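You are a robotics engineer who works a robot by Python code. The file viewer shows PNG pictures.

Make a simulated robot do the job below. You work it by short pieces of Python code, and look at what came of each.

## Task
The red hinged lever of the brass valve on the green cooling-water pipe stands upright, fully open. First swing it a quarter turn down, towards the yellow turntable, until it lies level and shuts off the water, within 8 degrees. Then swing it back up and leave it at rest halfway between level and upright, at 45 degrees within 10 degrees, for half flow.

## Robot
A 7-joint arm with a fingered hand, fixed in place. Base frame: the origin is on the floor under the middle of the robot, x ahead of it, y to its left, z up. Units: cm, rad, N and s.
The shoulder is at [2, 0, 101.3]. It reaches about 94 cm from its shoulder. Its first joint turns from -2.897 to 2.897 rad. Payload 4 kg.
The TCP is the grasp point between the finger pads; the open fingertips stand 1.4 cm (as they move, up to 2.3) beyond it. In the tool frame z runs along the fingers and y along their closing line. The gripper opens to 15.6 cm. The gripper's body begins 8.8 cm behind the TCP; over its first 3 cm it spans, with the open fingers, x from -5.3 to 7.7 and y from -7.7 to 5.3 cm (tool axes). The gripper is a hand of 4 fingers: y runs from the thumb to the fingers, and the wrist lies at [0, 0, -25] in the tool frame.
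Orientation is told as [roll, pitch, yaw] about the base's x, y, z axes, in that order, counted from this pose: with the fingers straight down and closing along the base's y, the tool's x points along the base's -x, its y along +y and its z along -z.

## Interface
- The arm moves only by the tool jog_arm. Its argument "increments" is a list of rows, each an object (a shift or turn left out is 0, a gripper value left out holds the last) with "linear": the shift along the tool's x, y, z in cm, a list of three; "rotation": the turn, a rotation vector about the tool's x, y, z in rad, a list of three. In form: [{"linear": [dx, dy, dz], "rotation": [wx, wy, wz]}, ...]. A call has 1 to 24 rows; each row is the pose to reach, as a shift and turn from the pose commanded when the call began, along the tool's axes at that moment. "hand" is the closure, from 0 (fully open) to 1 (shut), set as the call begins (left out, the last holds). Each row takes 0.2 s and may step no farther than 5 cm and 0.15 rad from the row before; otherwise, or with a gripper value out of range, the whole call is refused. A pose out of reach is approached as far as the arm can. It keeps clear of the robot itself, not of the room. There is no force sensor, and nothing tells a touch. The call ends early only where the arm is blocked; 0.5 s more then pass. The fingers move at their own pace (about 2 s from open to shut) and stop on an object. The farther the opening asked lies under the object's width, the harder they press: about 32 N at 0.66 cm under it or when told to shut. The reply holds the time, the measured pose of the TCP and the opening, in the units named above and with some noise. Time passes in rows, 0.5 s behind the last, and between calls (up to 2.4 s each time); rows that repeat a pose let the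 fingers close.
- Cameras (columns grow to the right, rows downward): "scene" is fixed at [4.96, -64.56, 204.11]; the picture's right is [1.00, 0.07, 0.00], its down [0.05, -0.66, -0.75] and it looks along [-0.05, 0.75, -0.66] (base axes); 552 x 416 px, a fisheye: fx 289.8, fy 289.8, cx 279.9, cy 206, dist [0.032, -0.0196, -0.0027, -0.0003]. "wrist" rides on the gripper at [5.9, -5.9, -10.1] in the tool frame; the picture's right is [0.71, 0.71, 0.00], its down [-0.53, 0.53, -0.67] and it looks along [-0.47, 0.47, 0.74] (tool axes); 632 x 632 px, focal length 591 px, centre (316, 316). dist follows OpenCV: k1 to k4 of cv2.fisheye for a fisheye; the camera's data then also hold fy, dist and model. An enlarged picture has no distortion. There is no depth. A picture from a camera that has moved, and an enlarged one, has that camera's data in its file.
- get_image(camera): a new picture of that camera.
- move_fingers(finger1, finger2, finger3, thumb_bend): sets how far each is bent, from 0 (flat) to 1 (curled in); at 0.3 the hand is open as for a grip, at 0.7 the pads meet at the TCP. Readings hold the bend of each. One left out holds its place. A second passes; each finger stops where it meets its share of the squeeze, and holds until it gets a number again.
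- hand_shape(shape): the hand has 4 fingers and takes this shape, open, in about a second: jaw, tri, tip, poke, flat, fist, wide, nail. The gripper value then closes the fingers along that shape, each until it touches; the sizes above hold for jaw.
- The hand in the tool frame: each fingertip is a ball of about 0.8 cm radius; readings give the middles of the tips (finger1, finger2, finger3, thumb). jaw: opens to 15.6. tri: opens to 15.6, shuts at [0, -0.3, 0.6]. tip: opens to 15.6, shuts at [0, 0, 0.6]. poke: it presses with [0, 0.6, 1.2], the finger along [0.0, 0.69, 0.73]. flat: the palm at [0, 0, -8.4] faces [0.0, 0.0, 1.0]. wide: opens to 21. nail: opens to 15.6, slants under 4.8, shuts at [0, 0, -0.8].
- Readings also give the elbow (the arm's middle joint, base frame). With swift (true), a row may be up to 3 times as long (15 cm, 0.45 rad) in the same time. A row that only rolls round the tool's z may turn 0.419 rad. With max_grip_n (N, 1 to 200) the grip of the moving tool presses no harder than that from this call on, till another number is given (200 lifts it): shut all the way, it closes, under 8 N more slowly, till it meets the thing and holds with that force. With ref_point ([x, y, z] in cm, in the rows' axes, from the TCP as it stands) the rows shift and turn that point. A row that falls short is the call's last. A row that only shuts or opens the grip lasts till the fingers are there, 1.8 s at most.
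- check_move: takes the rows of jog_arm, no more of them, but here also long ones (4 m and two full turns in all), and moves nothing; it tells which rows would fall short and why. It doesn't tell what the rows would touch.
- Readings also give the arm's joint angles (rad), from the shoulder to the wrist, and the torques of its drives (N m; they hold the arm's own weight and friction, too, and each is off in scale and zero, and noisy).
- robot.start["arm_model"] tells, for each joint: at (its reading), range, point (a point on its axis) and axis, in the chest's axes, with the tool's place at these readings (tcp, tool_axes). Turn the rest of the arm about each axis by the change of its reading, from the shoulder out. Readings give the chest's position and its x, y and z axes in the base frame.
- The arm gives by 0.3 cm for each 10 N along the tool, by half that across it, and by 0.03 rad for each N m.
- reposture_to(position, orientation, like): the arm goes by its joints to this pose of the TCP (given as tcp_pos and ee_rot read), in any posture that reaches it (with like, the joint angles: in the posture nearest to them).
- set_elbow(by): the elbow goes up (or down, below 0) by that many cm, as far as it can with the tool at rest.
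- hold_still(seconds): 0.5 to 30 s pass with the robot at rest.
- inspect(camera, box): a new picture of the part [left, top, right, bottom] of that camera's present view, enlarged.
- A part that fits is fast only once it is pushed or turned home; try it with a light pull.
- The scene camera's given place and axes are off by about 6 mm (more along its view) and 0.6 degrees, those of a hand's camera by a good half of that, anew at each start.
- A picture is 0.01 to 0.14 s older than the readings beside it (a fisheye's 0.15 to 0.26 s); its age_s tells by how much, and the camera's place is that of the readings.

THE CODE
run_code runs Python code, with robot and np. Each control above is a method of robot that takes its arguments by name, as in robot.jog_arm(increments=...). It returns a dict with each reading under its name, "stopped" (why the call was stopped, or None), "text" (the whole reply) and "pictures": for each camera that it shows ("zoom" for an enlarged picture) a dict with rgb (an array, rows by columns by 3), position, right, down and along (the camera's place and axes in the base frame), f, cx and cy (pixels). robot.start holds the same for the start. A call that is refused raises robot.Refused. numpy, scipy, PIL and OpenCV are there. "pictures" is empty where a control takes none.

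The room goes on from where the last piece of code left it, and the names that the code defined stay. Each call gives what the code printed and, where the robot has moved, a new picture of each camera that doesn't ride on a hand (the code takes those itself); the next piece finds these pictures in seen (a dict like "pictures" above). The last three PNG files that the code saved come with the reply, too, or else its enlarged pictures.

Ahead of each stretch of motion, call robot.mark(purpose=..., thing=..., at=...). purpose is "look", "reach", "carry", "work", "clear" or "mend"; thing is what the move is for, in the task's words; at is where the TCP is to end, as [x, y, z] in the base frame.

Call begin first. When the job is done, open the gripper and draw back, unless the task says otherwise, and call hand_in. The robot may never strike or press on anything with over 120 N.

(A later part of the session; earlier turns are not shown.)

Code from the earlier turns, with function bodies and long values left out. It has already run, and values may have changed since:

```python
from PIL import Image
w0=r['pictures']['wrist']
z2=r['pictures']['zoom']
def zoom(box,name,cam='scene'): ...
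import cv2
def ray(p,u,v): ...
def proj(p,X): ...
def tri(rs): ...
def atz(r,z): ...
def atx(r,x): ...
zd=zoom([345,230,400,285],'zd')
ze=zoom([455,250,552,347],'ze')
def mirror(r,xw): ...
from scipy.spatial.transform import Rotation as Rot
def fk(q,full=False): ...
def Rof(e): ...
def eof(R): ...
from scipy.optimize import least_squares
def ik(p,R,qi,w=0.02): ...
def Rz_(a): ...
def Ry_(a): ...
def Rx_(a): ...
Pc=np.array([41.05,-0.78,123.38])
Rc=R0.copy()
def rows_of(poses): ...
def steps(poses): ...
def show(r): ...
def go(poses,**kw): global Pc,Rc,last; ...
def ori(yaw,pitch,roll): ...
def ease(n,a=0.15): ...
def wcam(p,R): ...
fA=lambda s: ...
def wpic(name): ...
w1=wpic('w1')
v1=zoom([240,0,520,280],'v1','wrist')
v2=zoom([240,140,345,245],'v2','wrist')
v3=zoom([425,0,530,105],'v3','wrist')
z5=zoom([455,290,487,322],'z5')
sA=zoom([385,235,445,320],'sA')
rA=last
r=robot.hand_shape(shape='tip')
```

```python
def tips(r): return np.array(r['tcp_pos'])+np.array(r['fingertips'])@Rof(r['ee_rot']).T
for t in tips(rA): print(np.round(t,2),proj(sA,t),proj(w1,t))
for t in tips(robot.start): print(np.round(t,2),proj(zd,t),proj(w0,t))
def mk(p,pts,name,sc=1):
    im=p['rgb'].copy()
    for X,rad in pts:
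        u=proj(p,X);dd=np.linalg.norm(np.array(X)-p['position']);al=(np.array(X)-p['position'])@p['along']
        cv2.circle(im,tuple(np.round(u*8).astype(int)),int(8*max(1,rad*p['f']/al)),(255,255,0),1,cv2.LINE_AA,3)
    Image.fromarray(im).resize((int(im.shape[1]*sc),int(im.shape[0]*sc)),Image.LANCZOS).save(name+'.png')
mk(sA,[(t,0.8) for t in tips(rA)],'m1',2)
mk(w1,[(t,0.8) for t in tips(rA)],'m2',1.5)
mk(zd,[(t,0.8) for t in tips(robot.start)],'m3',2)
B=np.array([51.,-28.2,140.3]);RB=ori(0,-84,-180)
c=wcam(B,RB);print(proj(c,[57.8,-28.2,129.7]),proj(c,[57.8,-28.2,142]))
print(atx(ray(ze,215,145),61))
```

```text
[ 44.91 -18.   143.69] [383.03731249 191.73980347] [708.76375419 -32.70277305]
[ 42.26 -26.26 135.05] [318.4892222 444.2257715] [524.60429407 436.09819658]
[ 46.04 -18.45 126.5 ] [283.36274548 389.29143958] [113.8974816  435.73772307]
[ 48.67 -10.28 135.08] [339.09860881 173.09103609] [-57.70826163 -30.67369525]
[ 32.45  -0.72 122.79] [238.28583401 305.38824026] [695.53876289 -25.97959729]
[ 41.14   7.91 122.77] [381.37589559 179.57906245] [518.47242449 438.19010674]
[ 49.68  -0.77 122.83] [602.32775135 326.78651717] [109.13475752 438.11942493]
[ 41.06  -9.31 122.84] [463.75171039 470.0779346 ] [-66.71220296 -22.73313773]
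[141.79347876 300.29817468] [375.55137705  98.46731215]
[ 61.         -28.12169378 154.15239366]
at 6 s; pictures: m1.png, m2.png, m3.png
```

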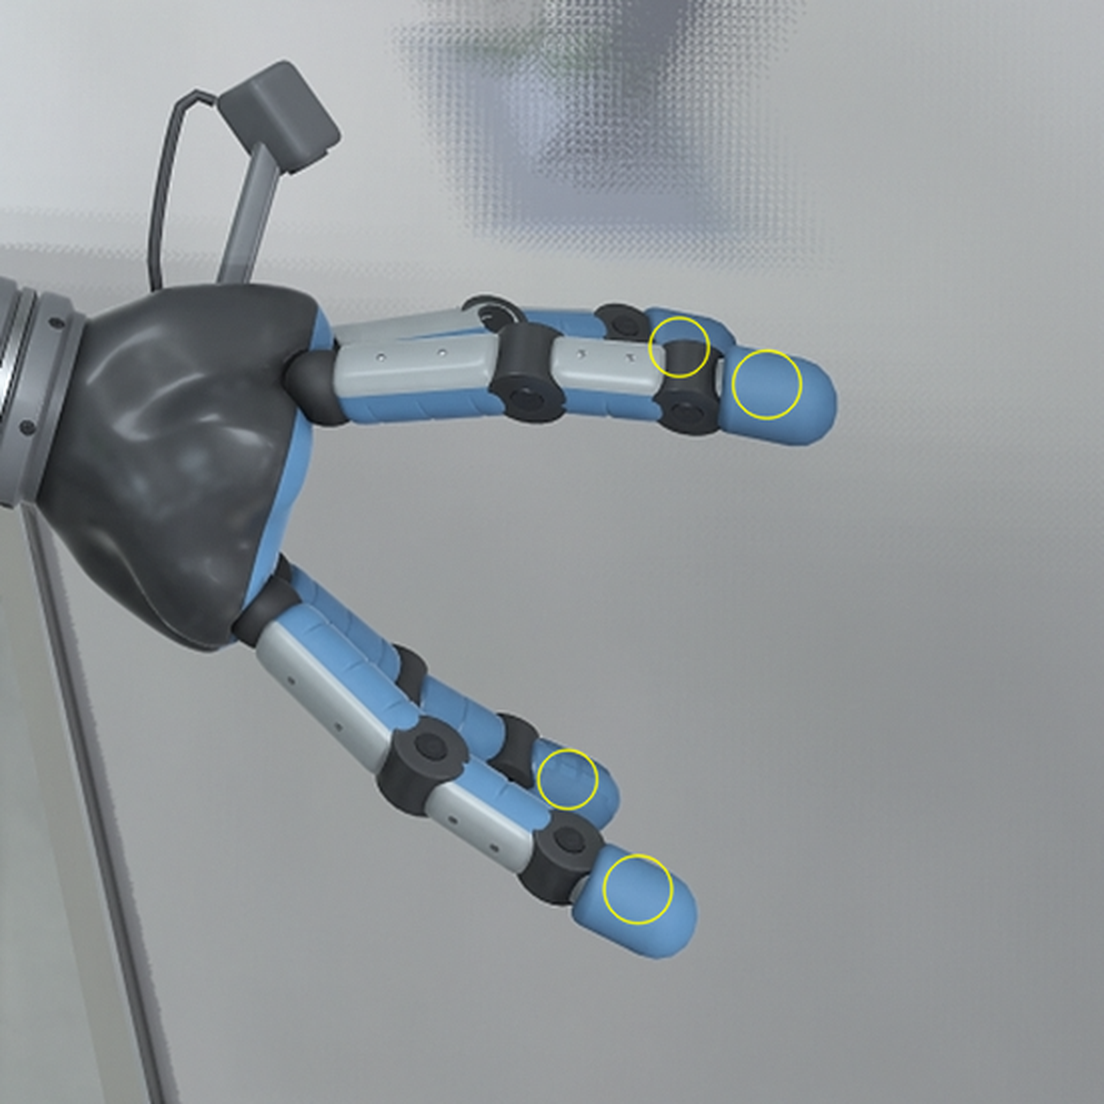

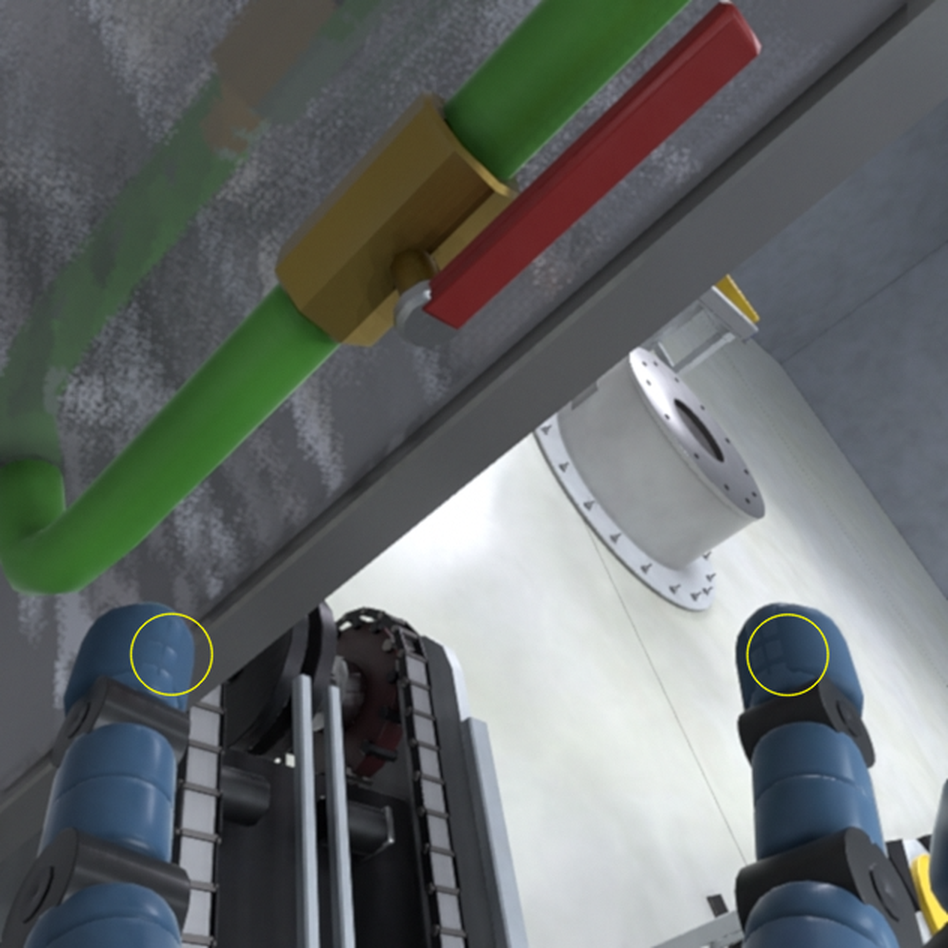

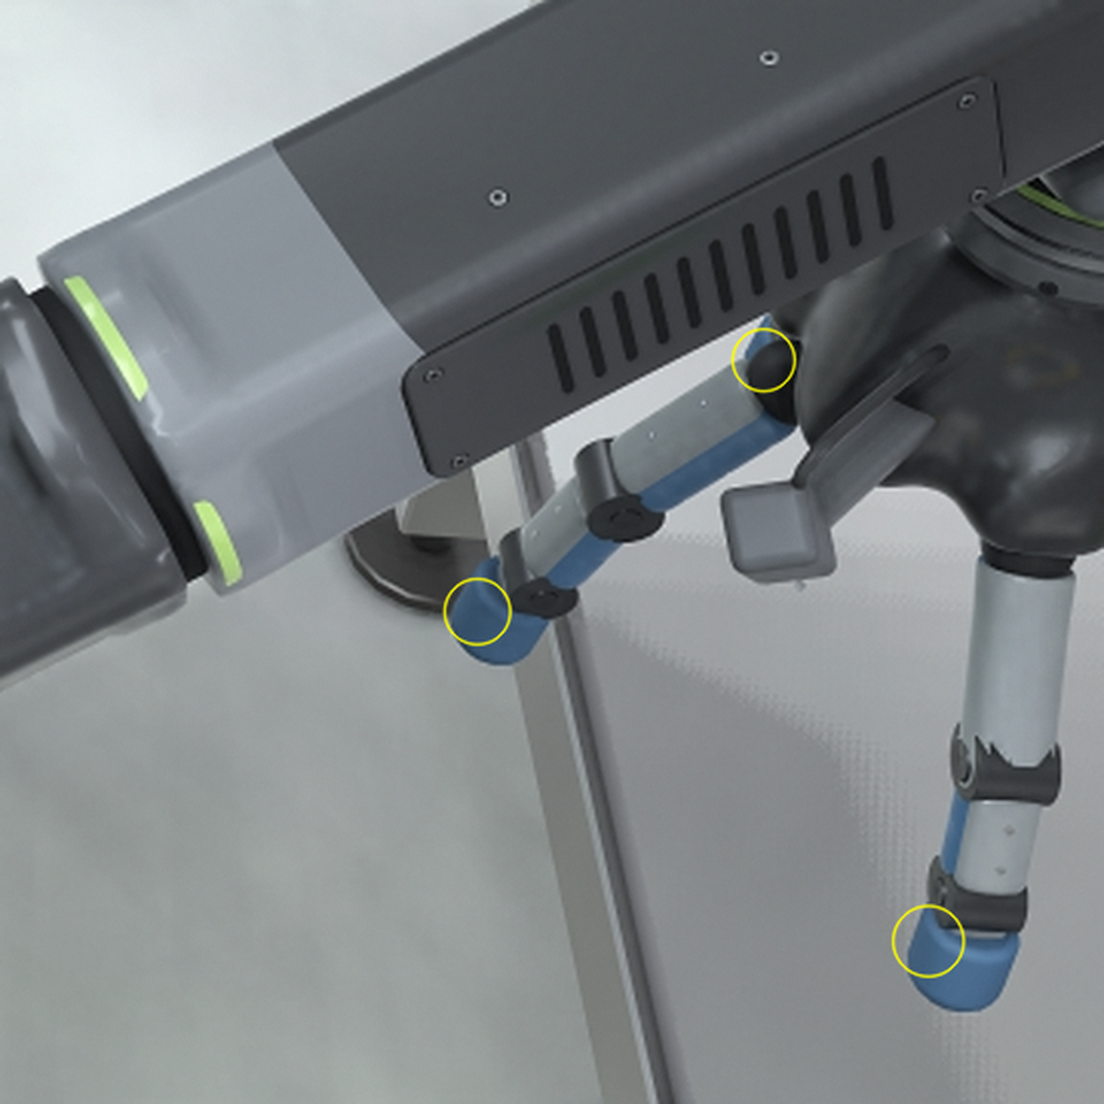

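```python
def line(p1,R1,n,a=0.25):
    p0,Ra=Pc.copy(),Rc.copy();rv=Rot.from_matrix(Ra.T@R1).as_rotvec()
    return [(p0+(p1-p0)*s,Ra@Rot.from_rotvec(rv*s).as_matrix()) for s in ease(n,a)]
poses=line(B,RB,8)
print(steps(poses).max(0))
robot.mark(purpose='reach',thing='red lever of the brass valve',at=B.tolist())
rB=go(poses,hand=0.6)
w2=wpic('w2')
```

```text
[2.16 0.07]
stopped None
t 8.4
tcp_pos [51.01, -28.15, 140.42]
ee_rot [-0.008, 1.468, 3.138]
gripper_width 5.86
bend [0.04, 0.56, 0.09, 0.54]
fingertips [[11.29, -0.04, -1.0], [0.05, 3.67, 0.56], [-10.86, 0.06, -0.65], [0.03, -3.77, 0.58]]
joint angles [-1.489, -1.213, -0.724, 1.494, 1.772, -0.934, -1.401]
joint torques [1.21, 13.53, 7.19, -1.77, -0.11, 1.16, 0.21]
elbow [2.07, -29.64, 115.07]
cmd [ 51.  -28.2 140.3] rot err [ 0.001 -0.002  0.004]
at 8 s; pictures: scene, w2.png
```

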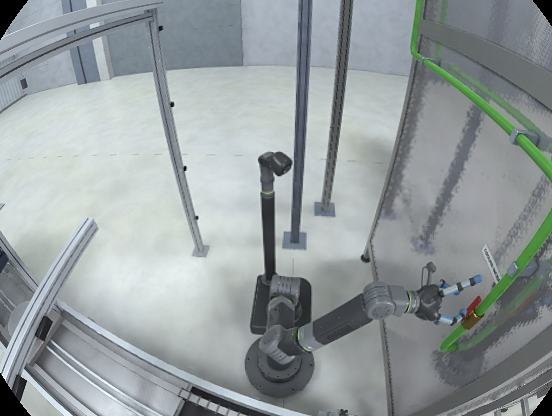

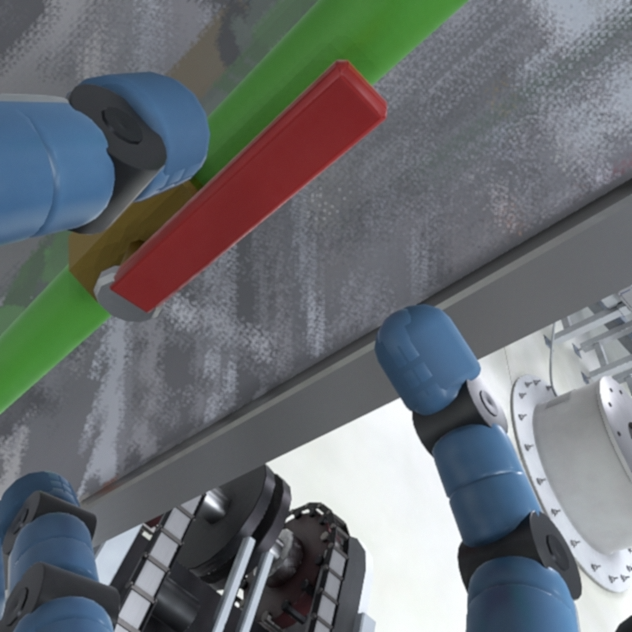

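```python
u2=zoom([80,235,185,340],'u2','wrist')
u3=zoom([300,45,405,150],'u3','wrist')
sB=zoom([435,268,495,335],'sB')
for t in tips(rB): print(np.round(t,2),proj(sB,t),proj(w2,t))
```

```text
u2 {'position': [41.57, -22.28, 147.17], 'right': [0.0739, -0.7082, 0.7021], 'down': [-0.7175, -0.5267, -0.4559], 'along': [0.6927, -0.4701, -0.547], 'f': 3557.3, 'cx': 1420.5, 'cy': 487.5, 'age_s': 0.031}
u3 {'position': [41.57, -22.28, 147.17], 'right': [0.0739, -0.7082, 0.7021], 'down': [-0.7175, -0.5267, -0.4559], 'along': [0.6927, -0.4701, -0.547], 'f': 3557.3, 'cx': 96.3, 'cy': 1631.2, 'age_s': 0.031}
sB {'position': [4.96, -64.56, 204.11], 'right': [0.9974, 0.0725, 0.0], 'down': [0.0478, -0.6581, -0.7514], 'along': [-0.0545, 0.7495, -0.6598], 'f': 1416.9, 'cx': -846.6, 'cy': -312.6, 'age_s': 0.175}
[ 51.17 -28.12 151.75] [317.10243689 106.88591392] [1007.53716253 -190.47884575]
[ 51.59 -31.82 140.41] [235.0844421  319.08925538] [423.40611588 351.86237816]
[ 49.25 -28.21 129.68] [ 50.43277765 341.21925163] [ 64.81720738 502.77372189]
[ 51.57 -24.38 140.39] [158.94789995 168.9632232 ] [187.18840437 164.2940266 ]
at 8 s; pictures: u2.png, u3.png, sB.png
```

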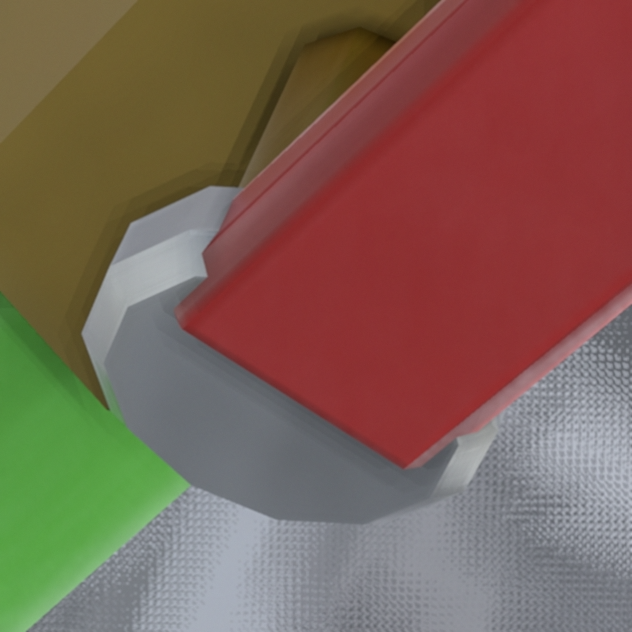

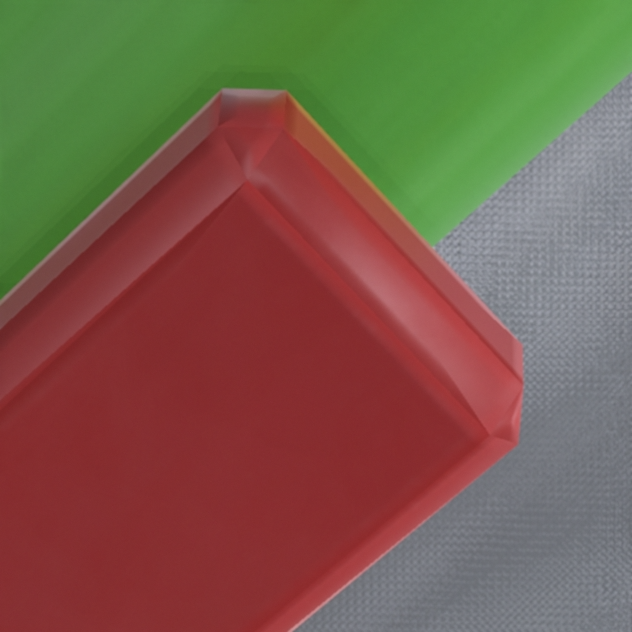

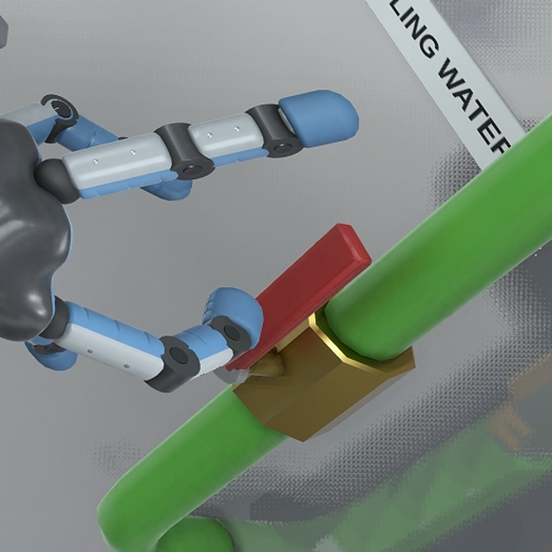

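```python
def adj(p,x,wrist):
    # x: shift (cm) and turn (rad) in the camera's own axes
    M=np.array([p['right'],p['down'],p['along']]).T
    M2=M@Rot.from_rotvec(x[3:]).as_matrix()
    q=dict(p);q['position']=np.array(p['position'])+M@x[:3];q['right'],q['down'],q['along']=M2.T
    return q
obsL=[(v2,1,0,(252,402)),(v2,1,1,(394,479)),(v3,1,2,(388,70)),(v3,1,3,(485,219)),
(u2,1,0,(184,329)),(u2,1,1,(405,467)),(u3,1,2,(247,181)),(u3,1,3,(491,434)),
(z5,0,0,(148,343)),(z5,0,1,(171,390)),(z5,0,2,(326,183)),(z5,0,3,(353,229))]
tA,tB,t0=tips(rA),tips(rB),tips(robot.start)
obsF=[(w1,1,tA[1],(525,437),5),(w1,1,tA[2],(94,437),5),(w2,1,tB[1],(412,343),7),(w2,1,tB[3],(170,152),9),
(sA,0,tA[0],(397,202),4),(sA,0,tA[1],(327,459),4),(sA,0,tA[2],(293,399),4),(sB,0,tB[0],(334,118),4),(sB,0,tB[3],(171,180),5),(zd,0,t0[0],(248,311),5),(zd,0,t0[3],(479,483),5)]
def lev(x):
    c=x[:3];Lr,w,yaw,roll=x[3:7];R=Rz_(yaw)@Rx_(roll)
    return [c+R@np.array(v) for v in [(0,w/2,0),(0,-w/2,0),(0,w/2,Lr),(0,-w/2,Lr)]]
def res(x):
    cs=[x[:6],x[6:12]];Lp=lev(x[12:]);o=[]
    for p,k,i,uv in obsL: o+=list((proj(adj(p,cs[k],k),Lp[i])-uv)/(p['f']*0.002))
    for p,k,X,uv,s in obsF: o+=list((proj(adj(p,cs[k],k),X)-uv)/s)
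    o+=list(x[:3]/0.5)+list(x[3:6]/0.008)+list(x[6:9]/0.25)+list(x[9:12]/0.005)
    return np.array(o)
x0=np.r_[np.zeros(12),57.8,-28.2,129.8,12,1.7,0,0]
s=least_squares(res,x0);xs=s.x
print(np.round(xs,3));print(np.round(s.fun,1));print(np.round(np.sqrt(np.diag(np.linalg.inv(s.jac.T@s.jac)))[12:],3))
print(tri([ray(v2,323,440),ray(u2,294,398)]),tri([ray(v3,388,70),ray(u3,247,181)]))
cw=xs[6:12];cs_=xs[:6]
# hub disc outline, on the plane 0.15 behind the face
for p,pts in [(u2,[(105,365),(126,307),(120,430),(190,484),(275,518),(362,523),(432,499),(457,440)]),(v2,[(178,455),(180,505),(213,392),(250,375)])]:
    H=np.array([atx(ray(adj(p,cw,1),*uv),xs[12]+0.15) for uv in pts]);print(np.round(H,2))
    if len(H)>5:
        f=least_squares(lambda c:np.hypot(H[:,1]-c[0],H[:,2]-c[1])-c[2],[-28,130,1]);print('hub',f.x,f.fun)
# thickness
print(tri([ray(adj(v3,cw,1),333,6),ray(adj(u3,cw,1),221,91)]))
```

```text
[-9.50000e-02 -2.05000e-01  1.76000e-01  1.00000e-03 -4.00000e-03
 -3.00000e-03  2.16000e-01  9.50000e-02  4.05000e-01 -1.00000e-03
  2.00000e-03  1.00000e-03  5.70480e+01 -2.78880e+01  1.30277e+02
  1.16870e+01  1.61400e+00  3.00000e-03  2.00000e-03]
[ 0.8  0.1 -0.4  0.  -0.2 -0.   0.1  0.1 -0.2 -0.1 -0.   0.  -0.  -0.1
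 -0.1  0.1 -0.3  0.3 -0.4  0.1  0.3 -0.6  0.7  0.1 -0.9 -0.4  1.2 -0.4
  0.6  0.8 -0.   0.2 -0.5  0.   0.6 -0.8  0.1  0.1 -0.6  0.4  0.   0.1
  0.3  0.7 -0.6 -0.3 -0.2 -0.4  0.4  0.1 -0.5 -0.4  0.9  0.4  1.6 -0.1
  0.5  0.1]
[0.073 0.079 0.11  0.066 0.037 0.031 0.005]
(array([ 57.01728324, -27.45119226, 130.23639255]), [np.float64(0.07636876386900537), np.float64(0.07636876386901682)]) (array([ 57.10316498, -26.74400191, 141.99116608]), [np.float64(0.03335586031072892), np.float64(0.03335586031067192)])
[[ 57.2  -26.96 129.44]
 [ 57.2  -26.79 130.  ]
 [ 57.2  -27.33 128.99]
 [ 57.2  -27.9  128.89]
 [ 57.2  -28.45 129.04]
 [ 57.2  -28.86 129.44]
 [ 57.2  -29.04 130.  ]
 [ 57.2  -28.84 130.59]]
hub [-27.90439972 129.99399977   1.11488616] [-0.0225888  -0.00145115  0.04442244 -0.01154369 -0.01509711 -0.01076107
  0.02243906 -0.00541968]
[[ 57.2  -27.04 129.46]
 [ 57.2  -27.45 129.07]
 [ 57.2  -26.82 130.09]
 [ 57.2  -26.96 130.38]]
(array([ 57.61044594, -26.90330516, 141.97057495]), [np.float64(2.1835918910821428e-05), np.float64(2.1835918886971897e-05)])
at 8 s; pictures: none, as the robot has not moved
```

```python
HUB=np.array([57.45,-27.85,130.0])
G=np.array([56.95,-27.85,140.0])
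poses=line(G,RB,6,0.3)
robot.mark(purpose='reach',thing='red lever of the brass valve',at=G.tolist())
rG=go(poses)
w3=wpic('w3')
sG=zoom([450,275,500,330],'sG')
def arc(a): 
    R=Rx_(np.radians(a));return HUB+R@(G-HUB),R@RB
print(robot.check_move(increments=rows_of([arc(a) for a in np.linspace(5,92,18)]))['text'])
q=np.array(rG['joint angles'])
for a in np.linspace(0,90,7):
    q,e=ik(*arc(a),q);print(a,np.round(q,2),round(e,3),np.round(fk(q,True)[2][3],1))
```

```text
stopped None
t 10.2
tcp_pos [56.91, -27.76, 139.98]
ee_rot [-0.001, 1.467, 3.141]
gripper_width 6.14
bend [0.05, 0.54, 0.07, 0.54]
fingertips [[11.29, -0.04, -1.0], [0.05, 3.86, 0.52], [-11.1, -0.05, -0.8], [-0.05, -3.91, 0.56]]
joint angles [-1.625, -1.162, -0.827, 1.372, 1.731, -0.874, -1.412]
joint torques [1.22, 14.6, 7.5, -1.89, -0.09, 1.18, 0.17]
elbow [6.22, -28.49, 116.46]
cmd [ 56.95 -27.85 140.  ] rot err [ 0.    -0.001  0.   ]
sG {'position': [4.96, -64.56, 204.11], 'right': [0.9974, 0.0725, 0.0], 'down': [0.0478, -0.6581, -0.7514], 'along': [-0.0545, 0.7495, -0.6598], 'f': 1608.7, 'cx': -1081.2, 'cy': -403.4, 'age_s': 0.185}
every row is in reach
fingertips at the last pose, as now bent (base frame): [[57.1, -49.2, 129.3], [57.5, -37.7, 125.8], [55.0, -26.9, 130.1], [57.5, -37.9, 133.6]]
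0.0 [-1.62 -1.16 -0.83  1.37  1.73 -0.88 -1.41] 0.0 [  6.3 -28.7 116.6]
15.0 [-1.64 -1.19 -0.82  1.3   1.79 -0.89 -1.28] 0.0 [  6.9 -29.1 115.7]
30.0 [-1.65 -1.23 -0.82  1.25  1.85 -0.89 -1.13] 0.0 [  7.1 -29.6 114.5]
45.0 [-1.65 -1.28 -0.83  1.24  1.89 -0.87 -0.95] 0.0 [  7.  -30.2 113. ]
60.0 [-1.63 -1.34 -0.84  1.26  1.93 -0.84 -0.77] 0.0 [  6.6 -30.9 111.2]
75.0 [-1.6  -1.4  -0.87  1.31  1.97 -0.79 -0.56] 0.0 [  5.7 -31.6 109.3]
90.0 [-1.55 -1.45 -0.91  1.38  1.99 -0.71 -0.33] 0.0 [  4.4 -32.1 107.4]
at 10 s; pictures: scene, w3.png, sG.png
```

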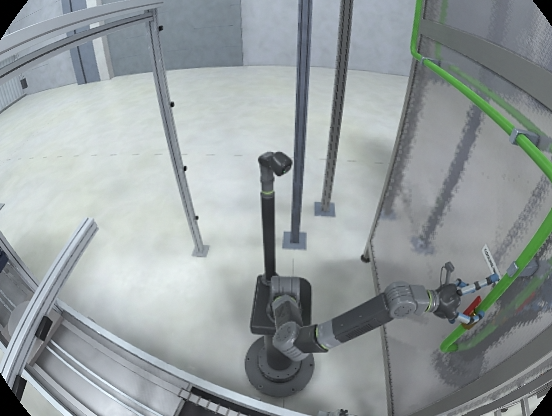

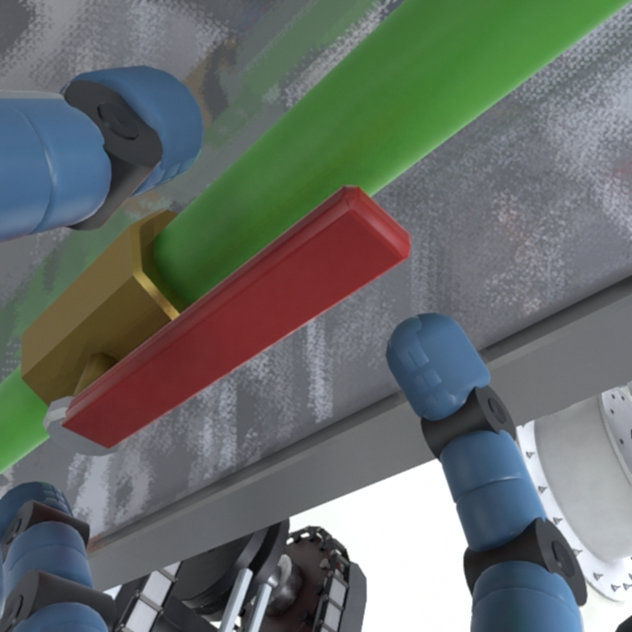

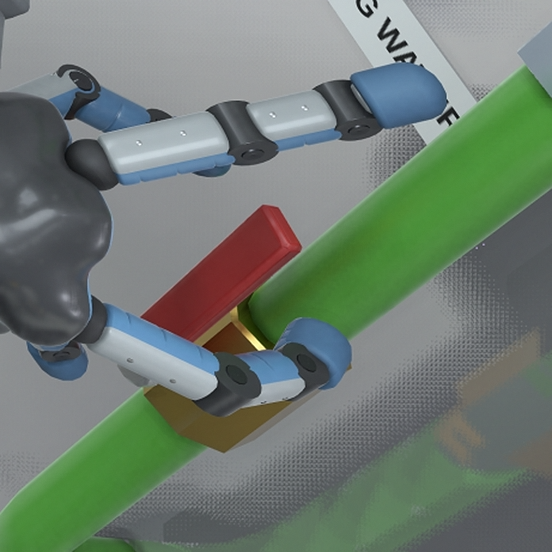

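```python
Lp=lev(xs[12:])
pred=np.array([proj(adj(w3,cw,1),X) for X in Lp]);print(pred)
seen_=np.array([(63,425),(108,447),(351,210),(402,257)])
print(np.round(pred-seen_,1))
assert np.abs(pred-seen_).max()<12
robot.mark(purpose='work',thing='red lever of the brass valve',at=G.tolist())
rH=go([(Pc.copy(),Rc.copy())],hand=1.0)
w4=wpic('w4')
sH=zoom([450,275,500,330],'sH')
```

```text
[[ 64.10514843 421.30888013]
 [110.86884193 443.94530279]
 [351.14318651 205.31115018]
 [404.19436811 253.44597439]]
[[ 1.1 -3.7]
 [ 2.9 -3.1]
 [ 0.1 -4.7]
 [ 2.2 -3.6]]
stopped None
t 12.8
tcp_pos [57.07, -27.91, 139.98]
ee_rot [-0.006, 1.468, 3.135]
gripper_width 1.55
bend [0.19, 0.66, 0.2, 0.66]
fingertips [[9.9, -0.04, 0.15], [0.03, 1.66, 0.56], [-9.78, -0.03, 0.01], [-0.03, -1.31, 0.49]]
joint angles [-1.627, -1.161, -0.829, 1.368, 1.73, -0.873, -1.414]
joint torques [0.82, 15.42, 7.91, -1.34, 0.11, 1.06, 0.21]
elbow [6.15, -28.99, 116.63]
cmd [ 56.95 -27.85 140.  ] rot err [ 0.001 -0.002 -0.001]
sH {'position': [4.96, -64.56, 204.11], 'right': [0.9974, 0.0725, 0.0], 'down': [0.0478, -0.6581, -0.7514], 'along': [-0.0545, 0.7495, -0.6598], 'f': 1608.7, 'cx': -1081.2, 'cy': -403.4, 'age_s': 0.192}
at 13 s; pictures: scene, w4.png, sH.png
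```

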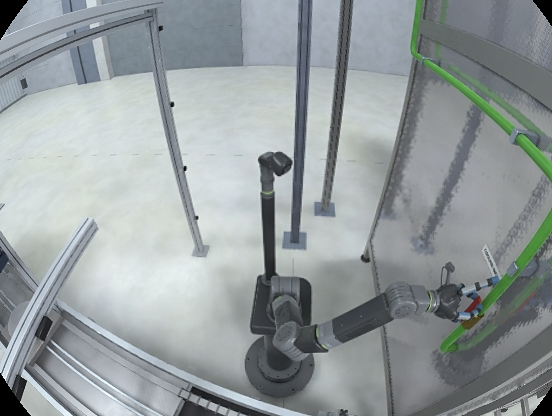

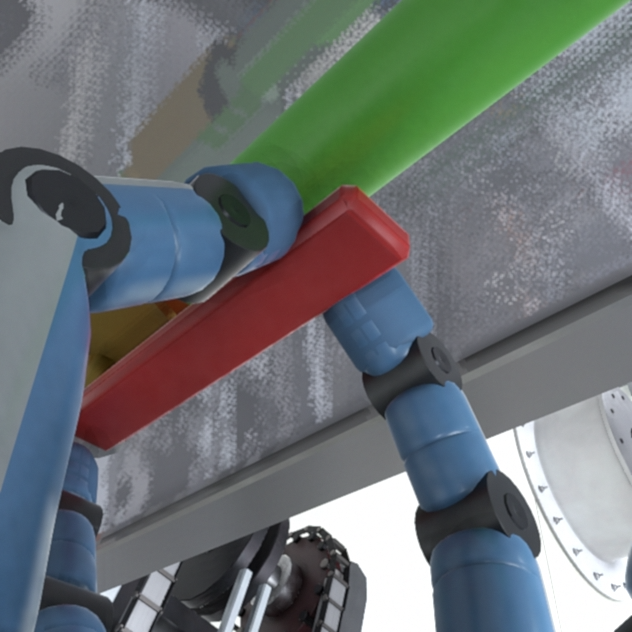

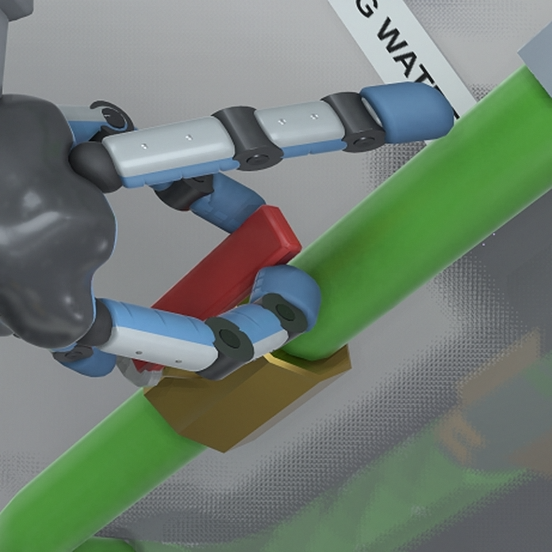

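```python
HUB=np.array([57.45,-28.0,130.0])
def swing(a0,a1,n,e=0.25): return [arc(a0+(a1-a0)*s) for s in ease(n,e)]
poses=swing(0,25,7);print(steps(poses).max(0))
robot.mark(purpose='work',thing='red lever of the brass valve',at=np.round(arc(90)[0],1).tolist())
r25=go(poses)
w5=wpic('w5')
s5=zoom([450,280,510,340],'s5')
```

```text
[0.83  0.083]
stopped None
t 14.8
tcp_pos [56.98, -31.67, 139.32]
ee_rot [-1.343, 1.122, 1.83]
gripper_width 1.49
bend [0.27, 0.67, 0.26, 0.66]
fingertips [[9.06, 0.02, 0.53], [0.18, 1.36, 0.62], [-9.21, 0.0, 0.23], [-0.02, -1.51, 0.67]]
joint angles [-1.658, -1.213, -0.819, 1.255, 1.84, -0.901, -1.185]
joint torques [5.47, 12.17, 5.64, -4.26, -1.1, 0.85, 0.28]
elbow [7.21, -29.24, 114.97]
cmd [ 56.95 -32.09 139.13] rot err [0.    0.003 0.009]
s5 {'position': [4.96, -64.56, 204.11], 'right': [0.9974, 0.0725, 0.0], 'down': [0.0478, -0.6581, -0.7514], 'along': [-0.0545, 0.7495, -0.6598], 'f': 1272.4, 'cx': -858.1, 'cy': -321.4, 'age_s': 0.168}
at 15 s; pictures: scene, w5.png, s5.png
```

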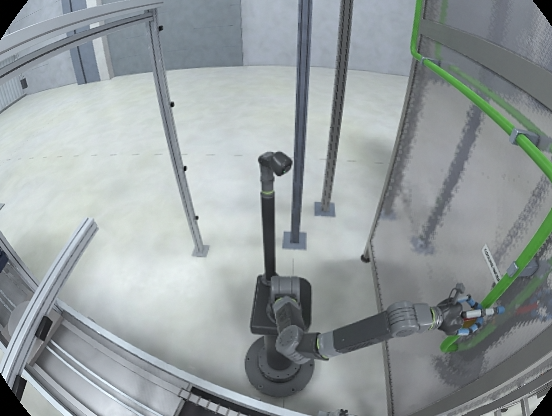

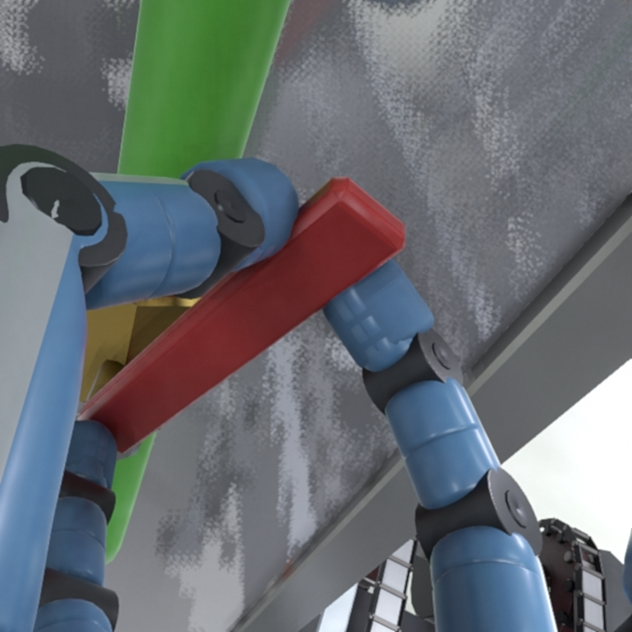

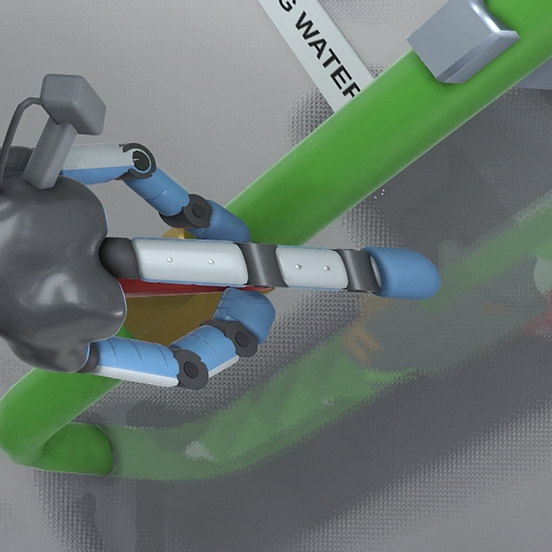

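```python
def ang(w,uv1,uv2):
    a=atx(ray(adj(w,cw,1),*uv1),57.05);b=atx(ray(adj(w,cw,1),*uv2),57.05);m=(a+b)/2
    return np.degrees(np.arctan2(-(m[1]+27.9),m[2]-130.0)),np.hypot(m[1]+27.9,m[2]-130.0),np.round(m,2)
print(ang(w4,(351,210),(402,257)))
a25=ang(w5,(341,201),(396,249));print(a25)
lag=25-(a25[0]-ang(w4,(351,210),(402,257))[0]);print('lag',lag)
aL=90+min(max(lag,0),4)-0.5
poses=swing(25,aL,15,0.2);print(steps(poses).max(0),aL)
robot.mark(purpose='work',thing='red lever of the brass valve',at=np.round(arc(aL)[0],1).tolist())
r90=go(poses)
w6=wpic('w6')
s6=zoom([450,290,510,350],'s6')
```

```text
(np.float64(-0.5802522588781285), np.float64(11.90074971721765), array([ 57.05, -27.78, 141.9 ]))
(np.float64(21.32691285076961), np.float64(12.001816200833524), array([ 57.05, -32.26, 141.18]))
lag 3.092834890352261
[0.98  0.098] 92.59283489035226
stopped None
t 18.3
tcp_pos [56.97, -38.07, 130.19]
ee_rot [-1.585, -0.04, 1.679]
gripper_width 1.53
bend [0.27, 0.67, 0.26, 0.66]
fingertips [[9.06, 0.02, 0.53], [0.18, 1.36, 0.62], [-9.21, 0.0, 0.23], [-0.02, -1.51, 0.67]]
joint angles [-1.468, -1.325, -1.073, 1.379, 2.3, -0.581, -0.435]
joint torques [1.58, 14.96, 6.18, 0.16, 0.22, -0.83, 0.2]
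elbow [2.01, -31.5, 110.73]
cmd [ 56.95 -38.   129.7 ] rot err [-0.004 -0.01   0.003]
s6 {'position': [4.96, -64.56, 204.11], 'right': [0.9974, 0.0725, 0.0], 'down': [0.0478, -0.6581, -0.7514], 'along': [-0.0545, 0.7495, -0.6598], 'f': 1230.6, 'cx': -835.9, 'cy': -365.0, 'age_s': 0.182}
at 18 s; pictures: scene, w6.png, s6.png
```

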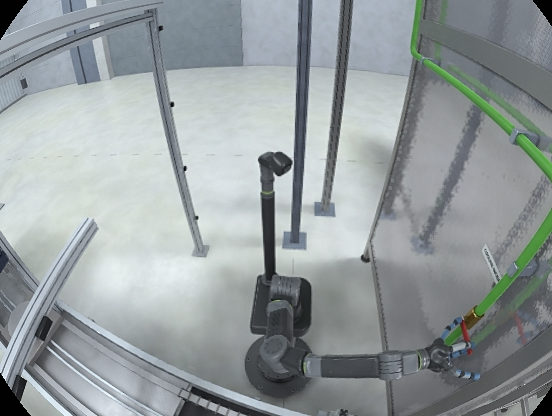

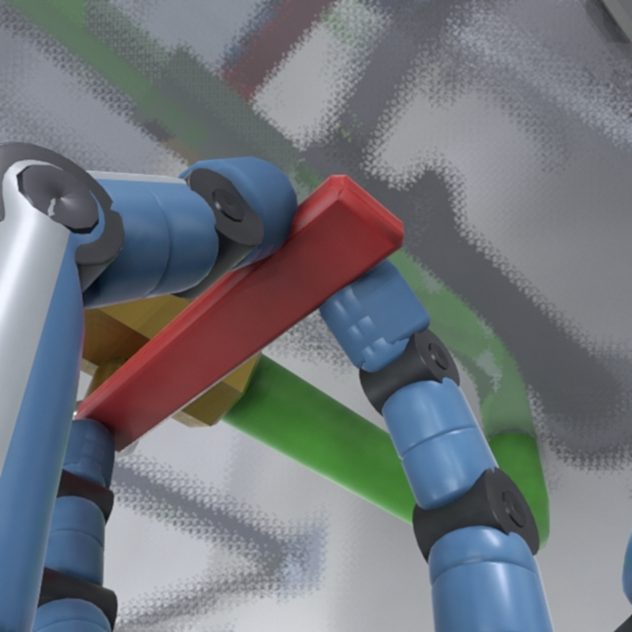

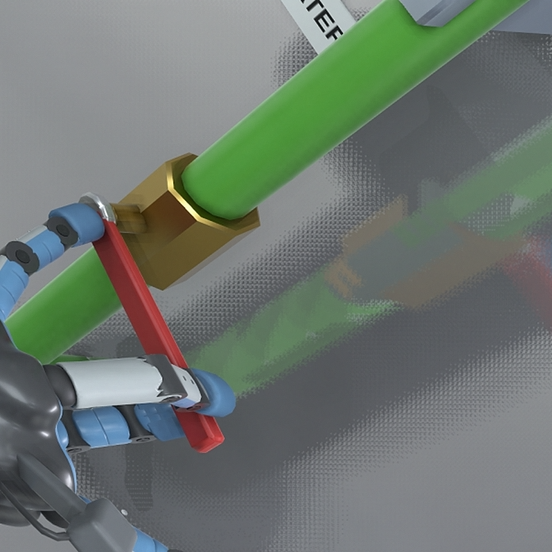

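```python
print(ang(w6,(339,198),(394,246)))
k6=zoom([310,165,415,270],'k6','wrist')
a=atx(ray(adj(s6,cs_,0),208,432),57.05);b=atx(ray(adj(s6,cs_,0),193,449),57.05);m=(a+b)/2
print(a,b,np.degrees(np.arctan2(-(m[1]+27.9),m[2]-130.0)))
def overlay(p,cal,k,angs,name):
    q=adj(p,cal,k);im=p['rgb'].copy()
    for a,col in angs:
        R=Rx_(np.radians(a));pts=[np.array([57.05,-27.9,130.0])+R@np.array(v) for v in [(0,.8,.28),(0,-.8,.28),(0,-.8,11.96),(0,.8,11.96)]]
        cv2.polylines(im,[np.round(np.array([proj(q,X) for X in pts])*8).astype(np.int32)],True,col,1,cv2.LINE_AA,3)
    Image.fromarray(im).resize((1000,1000),Image.LANCZOS).save(name+'.png')
overlay(s6,cs_,0,[(90,(255,255,0)),(82,(0,255,255))],'o1')
overlay(w6,cw,1,[(90,(255,255,0)),(82,(0,255,255))],'o2')
```

```text
(np.float64(88.82963600107412), np.float64(12.180022820980941), array([ 57.05, -40.08, 130.25]))
k6 {'position': [47.48, -45.2, 135.54], 'right': [0.0846, -0.6739, -0.734], 'down': [-0.7158, 0.4713, -0.5152], 'along': [0.6931, 0.569, -0.4425], 'f': 3557.3, 'cx': 36.1, 'cy': 908.9, 'age_s': 0.037}
[ 57.05       -39.47558261 131.15925135] [ 57.05       -39.77144841 129.45537264] 88.49843257789384
at 18 s; pictures: k6.png, o1.png, o2.png
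```

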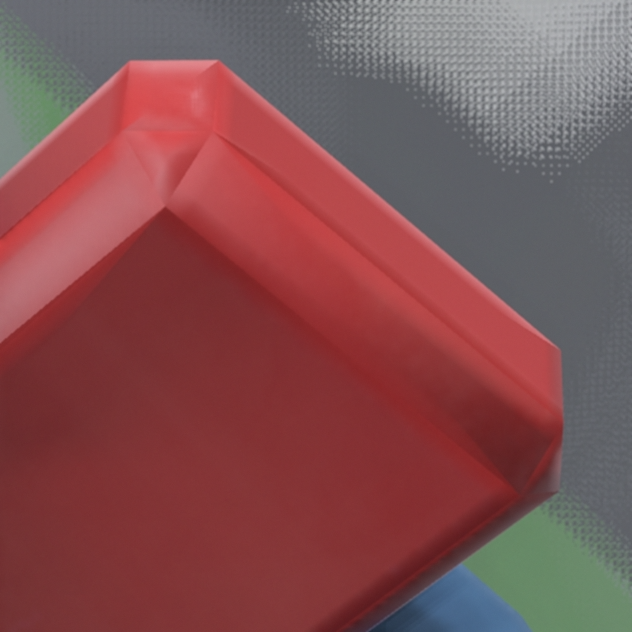

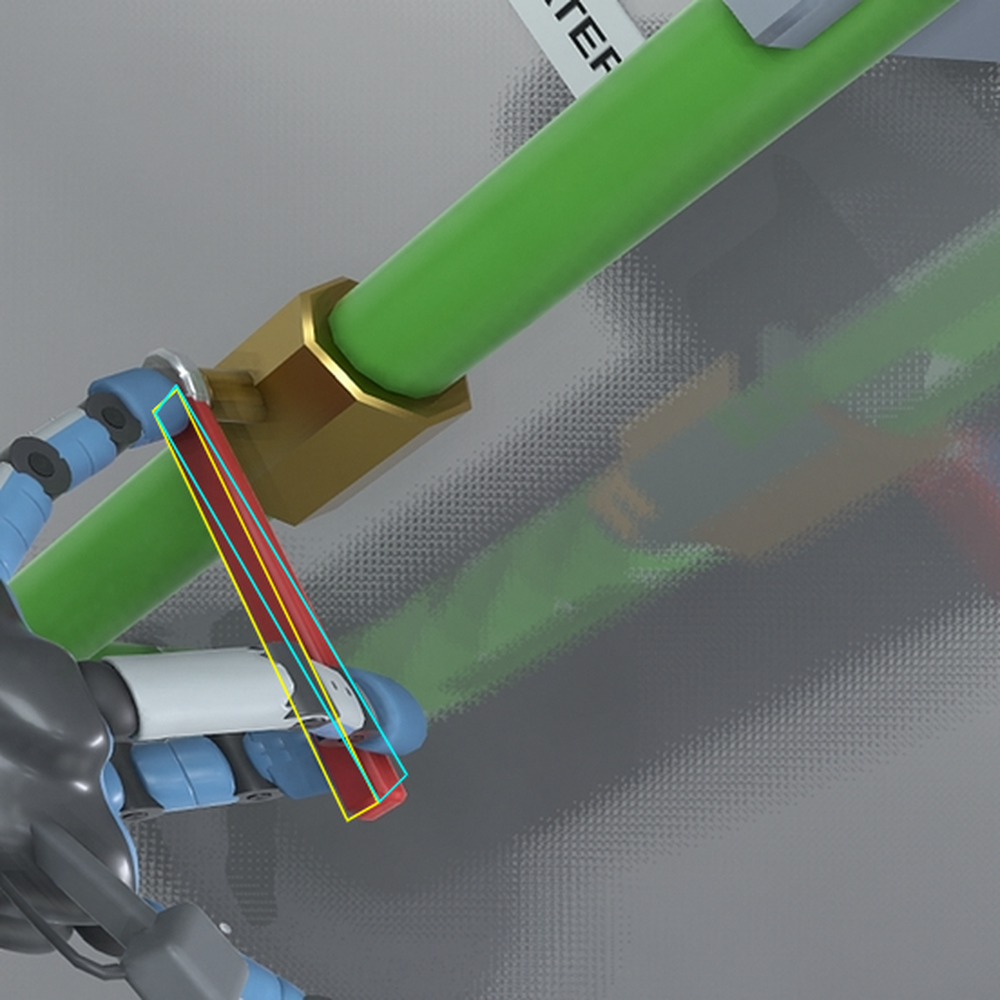

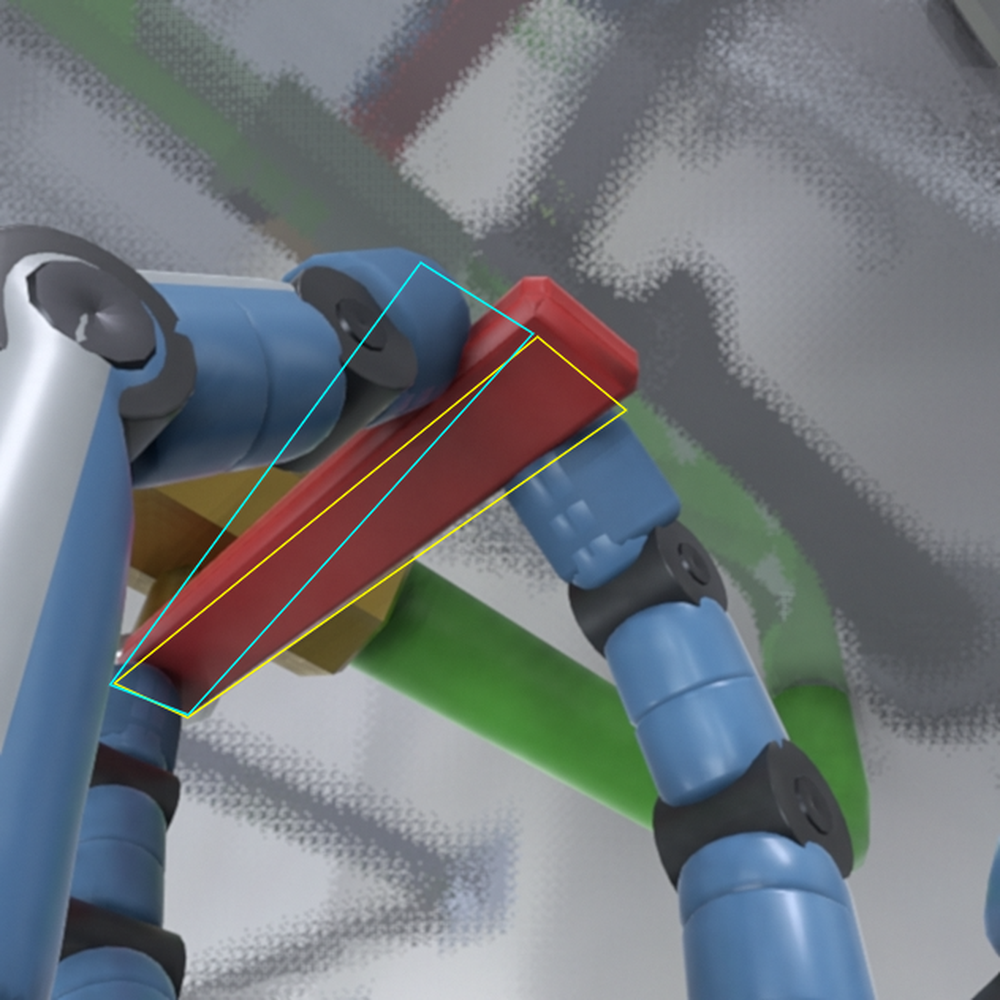

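```python
aH=42.5
poses=swing(aL,aH,12,0.25);print(steps(poses).max(0))
robot.mark(purpose='work',thing='red lever of the brass valve',at=np.round(arc(aH)[0],1).tolist())
r45=go(poses)
w7=wpic('w7')
s7=zoom([450,285,510,345],'s7')
overlay(w7,cw,1,[(45,(255,255,0))],'o2')
```

```text
[0.97  0.097]
stopped None
t 21.3
tcp_pos [56.93, -35.12, 137.15]
ee_rot [-1.442, 0.822, 1.734]
gripper_width 1.55
bend [0.27, 0.65, 0.26, 0.67]
fingertips [[9.06, 0.02, 0.53], [-0.22, 1.81, 0.64], [-9.1, 0.04, 0.39], [-0.02, -1.11, 0.42]]
joint angles [-1.576, -1.178, -0.955, 1.218, 2.091, -0.796, -1.051]
joint torques [-2.5, 19.96, 12.97, 1.93, 1.65, 2.06, 0.14]
elbow [5.31, -29.31, 115.73]
cmd [ 56.95 -34.65 137.47] rot err [-0.001  0.01  -0.002]
s7 {'position': [4.96, -64.56, 204.11], 'right': [0.9974, 0.0725, 0.0], 'down': [0.0478, -0.6581, -0.7514], 'along': [-0.0545, 0.7495, -0.6598], 'f': 1251.8, 'cx': -847.0, 'cy': -343.3, 'age_s': 0.17}
at 21 s; pictures: scene, w7.png, s7.png, o2.png
```

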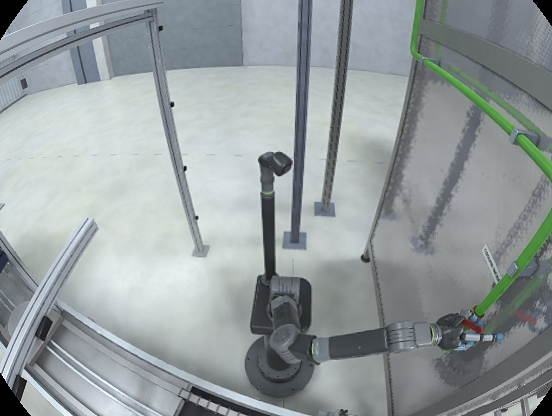

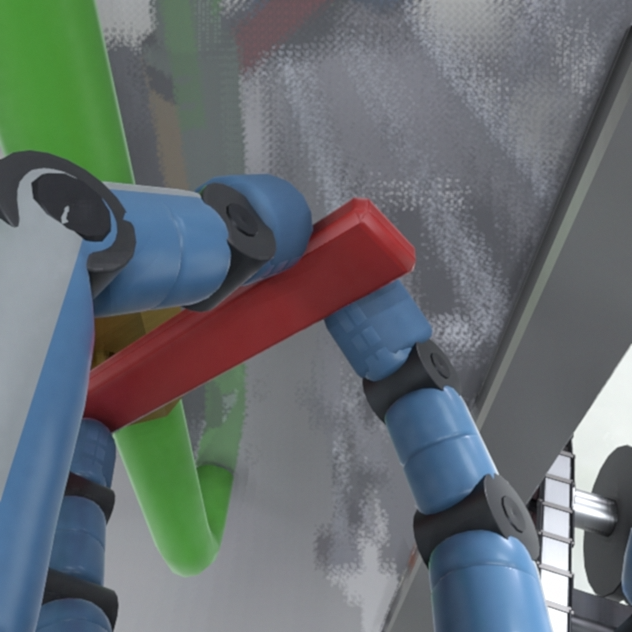

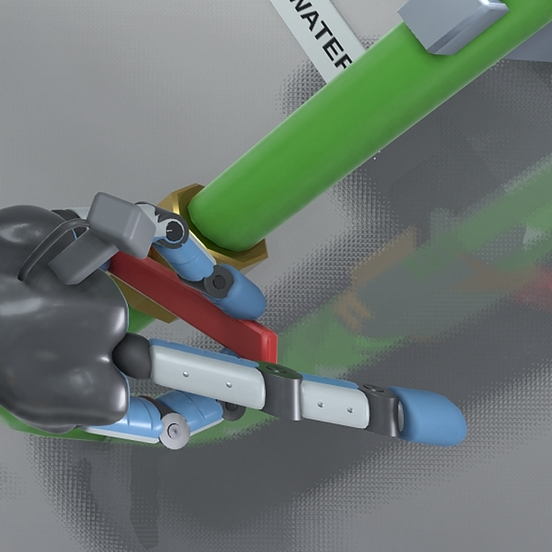

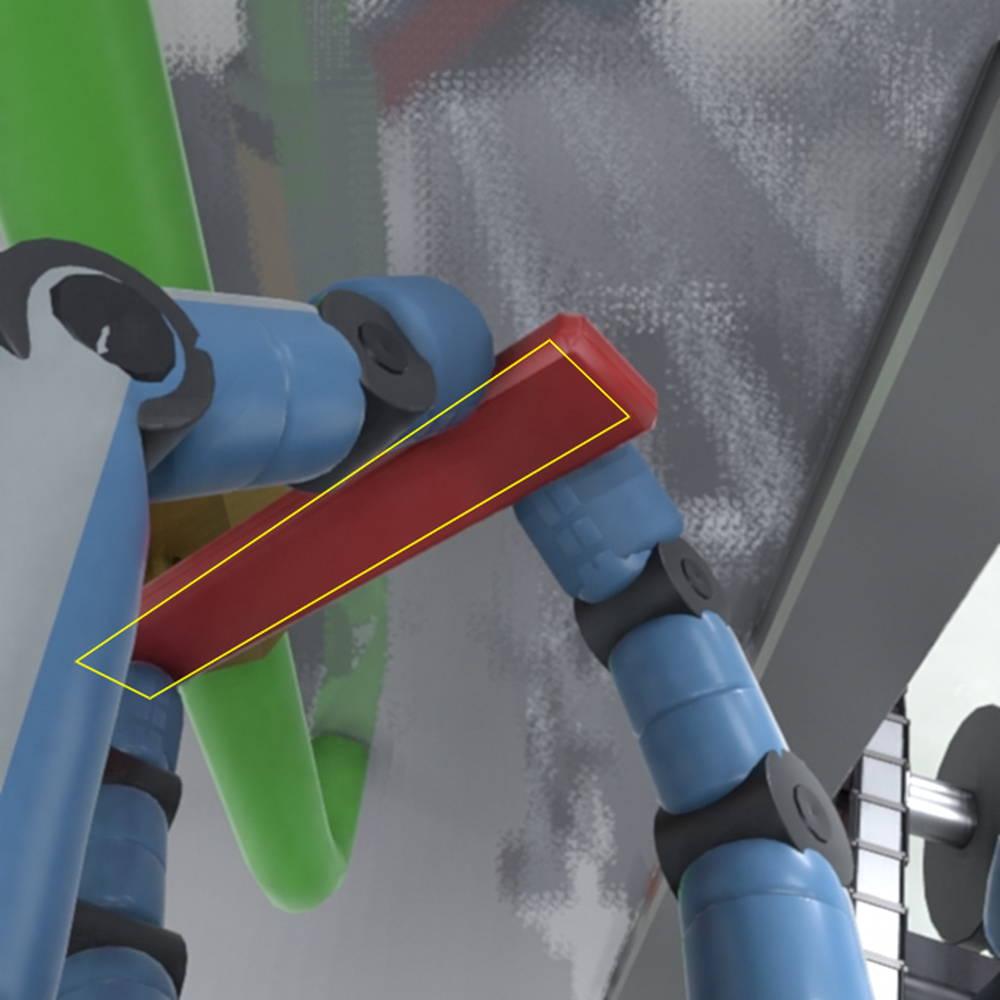

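```python
print(ang(w7,(360,221),(407,268)))
E=Pc+np.array([-14,1.5,0])
poses=[(Pc.copy(),Rc.copy())]*3+line(E,Rc.copy(),9,0.3);print(steps(poses).max(0))
robot.mark(purpose='clear',thing='red lever of the brass valve',at=np.round(E,1).tolist())
rE=go(poses,hand=0.0)
w8=wpic('w8')
s8=zoom([450,285,510,345],'s8')
overlay(w8,cw,1,[(45,(255,255,0)),(35,(0,255,255)),(55,(0,255,255))],'o2')
overlay(s8,cs_,0,[(45,(255,255,0)),(35,(0,255,255)),(55,(0,255,255))],'o1')
```

```text
(np.float64(46.24231094295111), np.float64(12.046270358477054), array([ 57.05, -36.6 , 138.33]))
[2.22 0.  ]
stopped None
t 26.2
tcp_pos [43.04, -33.11, 137.55]
ee_rot [-1.46, 0.823, 1.724]
gripper_width 15.6
bend [0.05, 0.3, 0.02, 0.3]
fingertips [[11.4, 0.01, -1.07], [0.02, 8.6, 0.7], [-11.39, 0.02, -1.11], [-0.02, -8.75, 0.59]]
joint angles [-1.199, -1.288, -0.759, 1.574, 2.175, -0.857, -0.97]
joint torques [0.97, 13.39, 8.04, -2.08, 0.29, 1.02, 0.11]
elbow [-6.65, -29.34, 113.2]
cmd [ 42.95 -33.15 137.47] rot err [ 0.    -0.002  0.001]
s8 {'position': [4.96, -64.56, 204.11], 'right': [0.9974, 0.0725, 0.0], 'down': [0.0478, -0.6581, -0.7514], 'along': [-0.0545, 0.7495, -0.6598], 'f': 1251.8, 'cx': -847.0, 'cy': -343.3, 'age_s': 0.169}
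at 26 s; pictures: scene, s8.png, o2.png, o1.png
```

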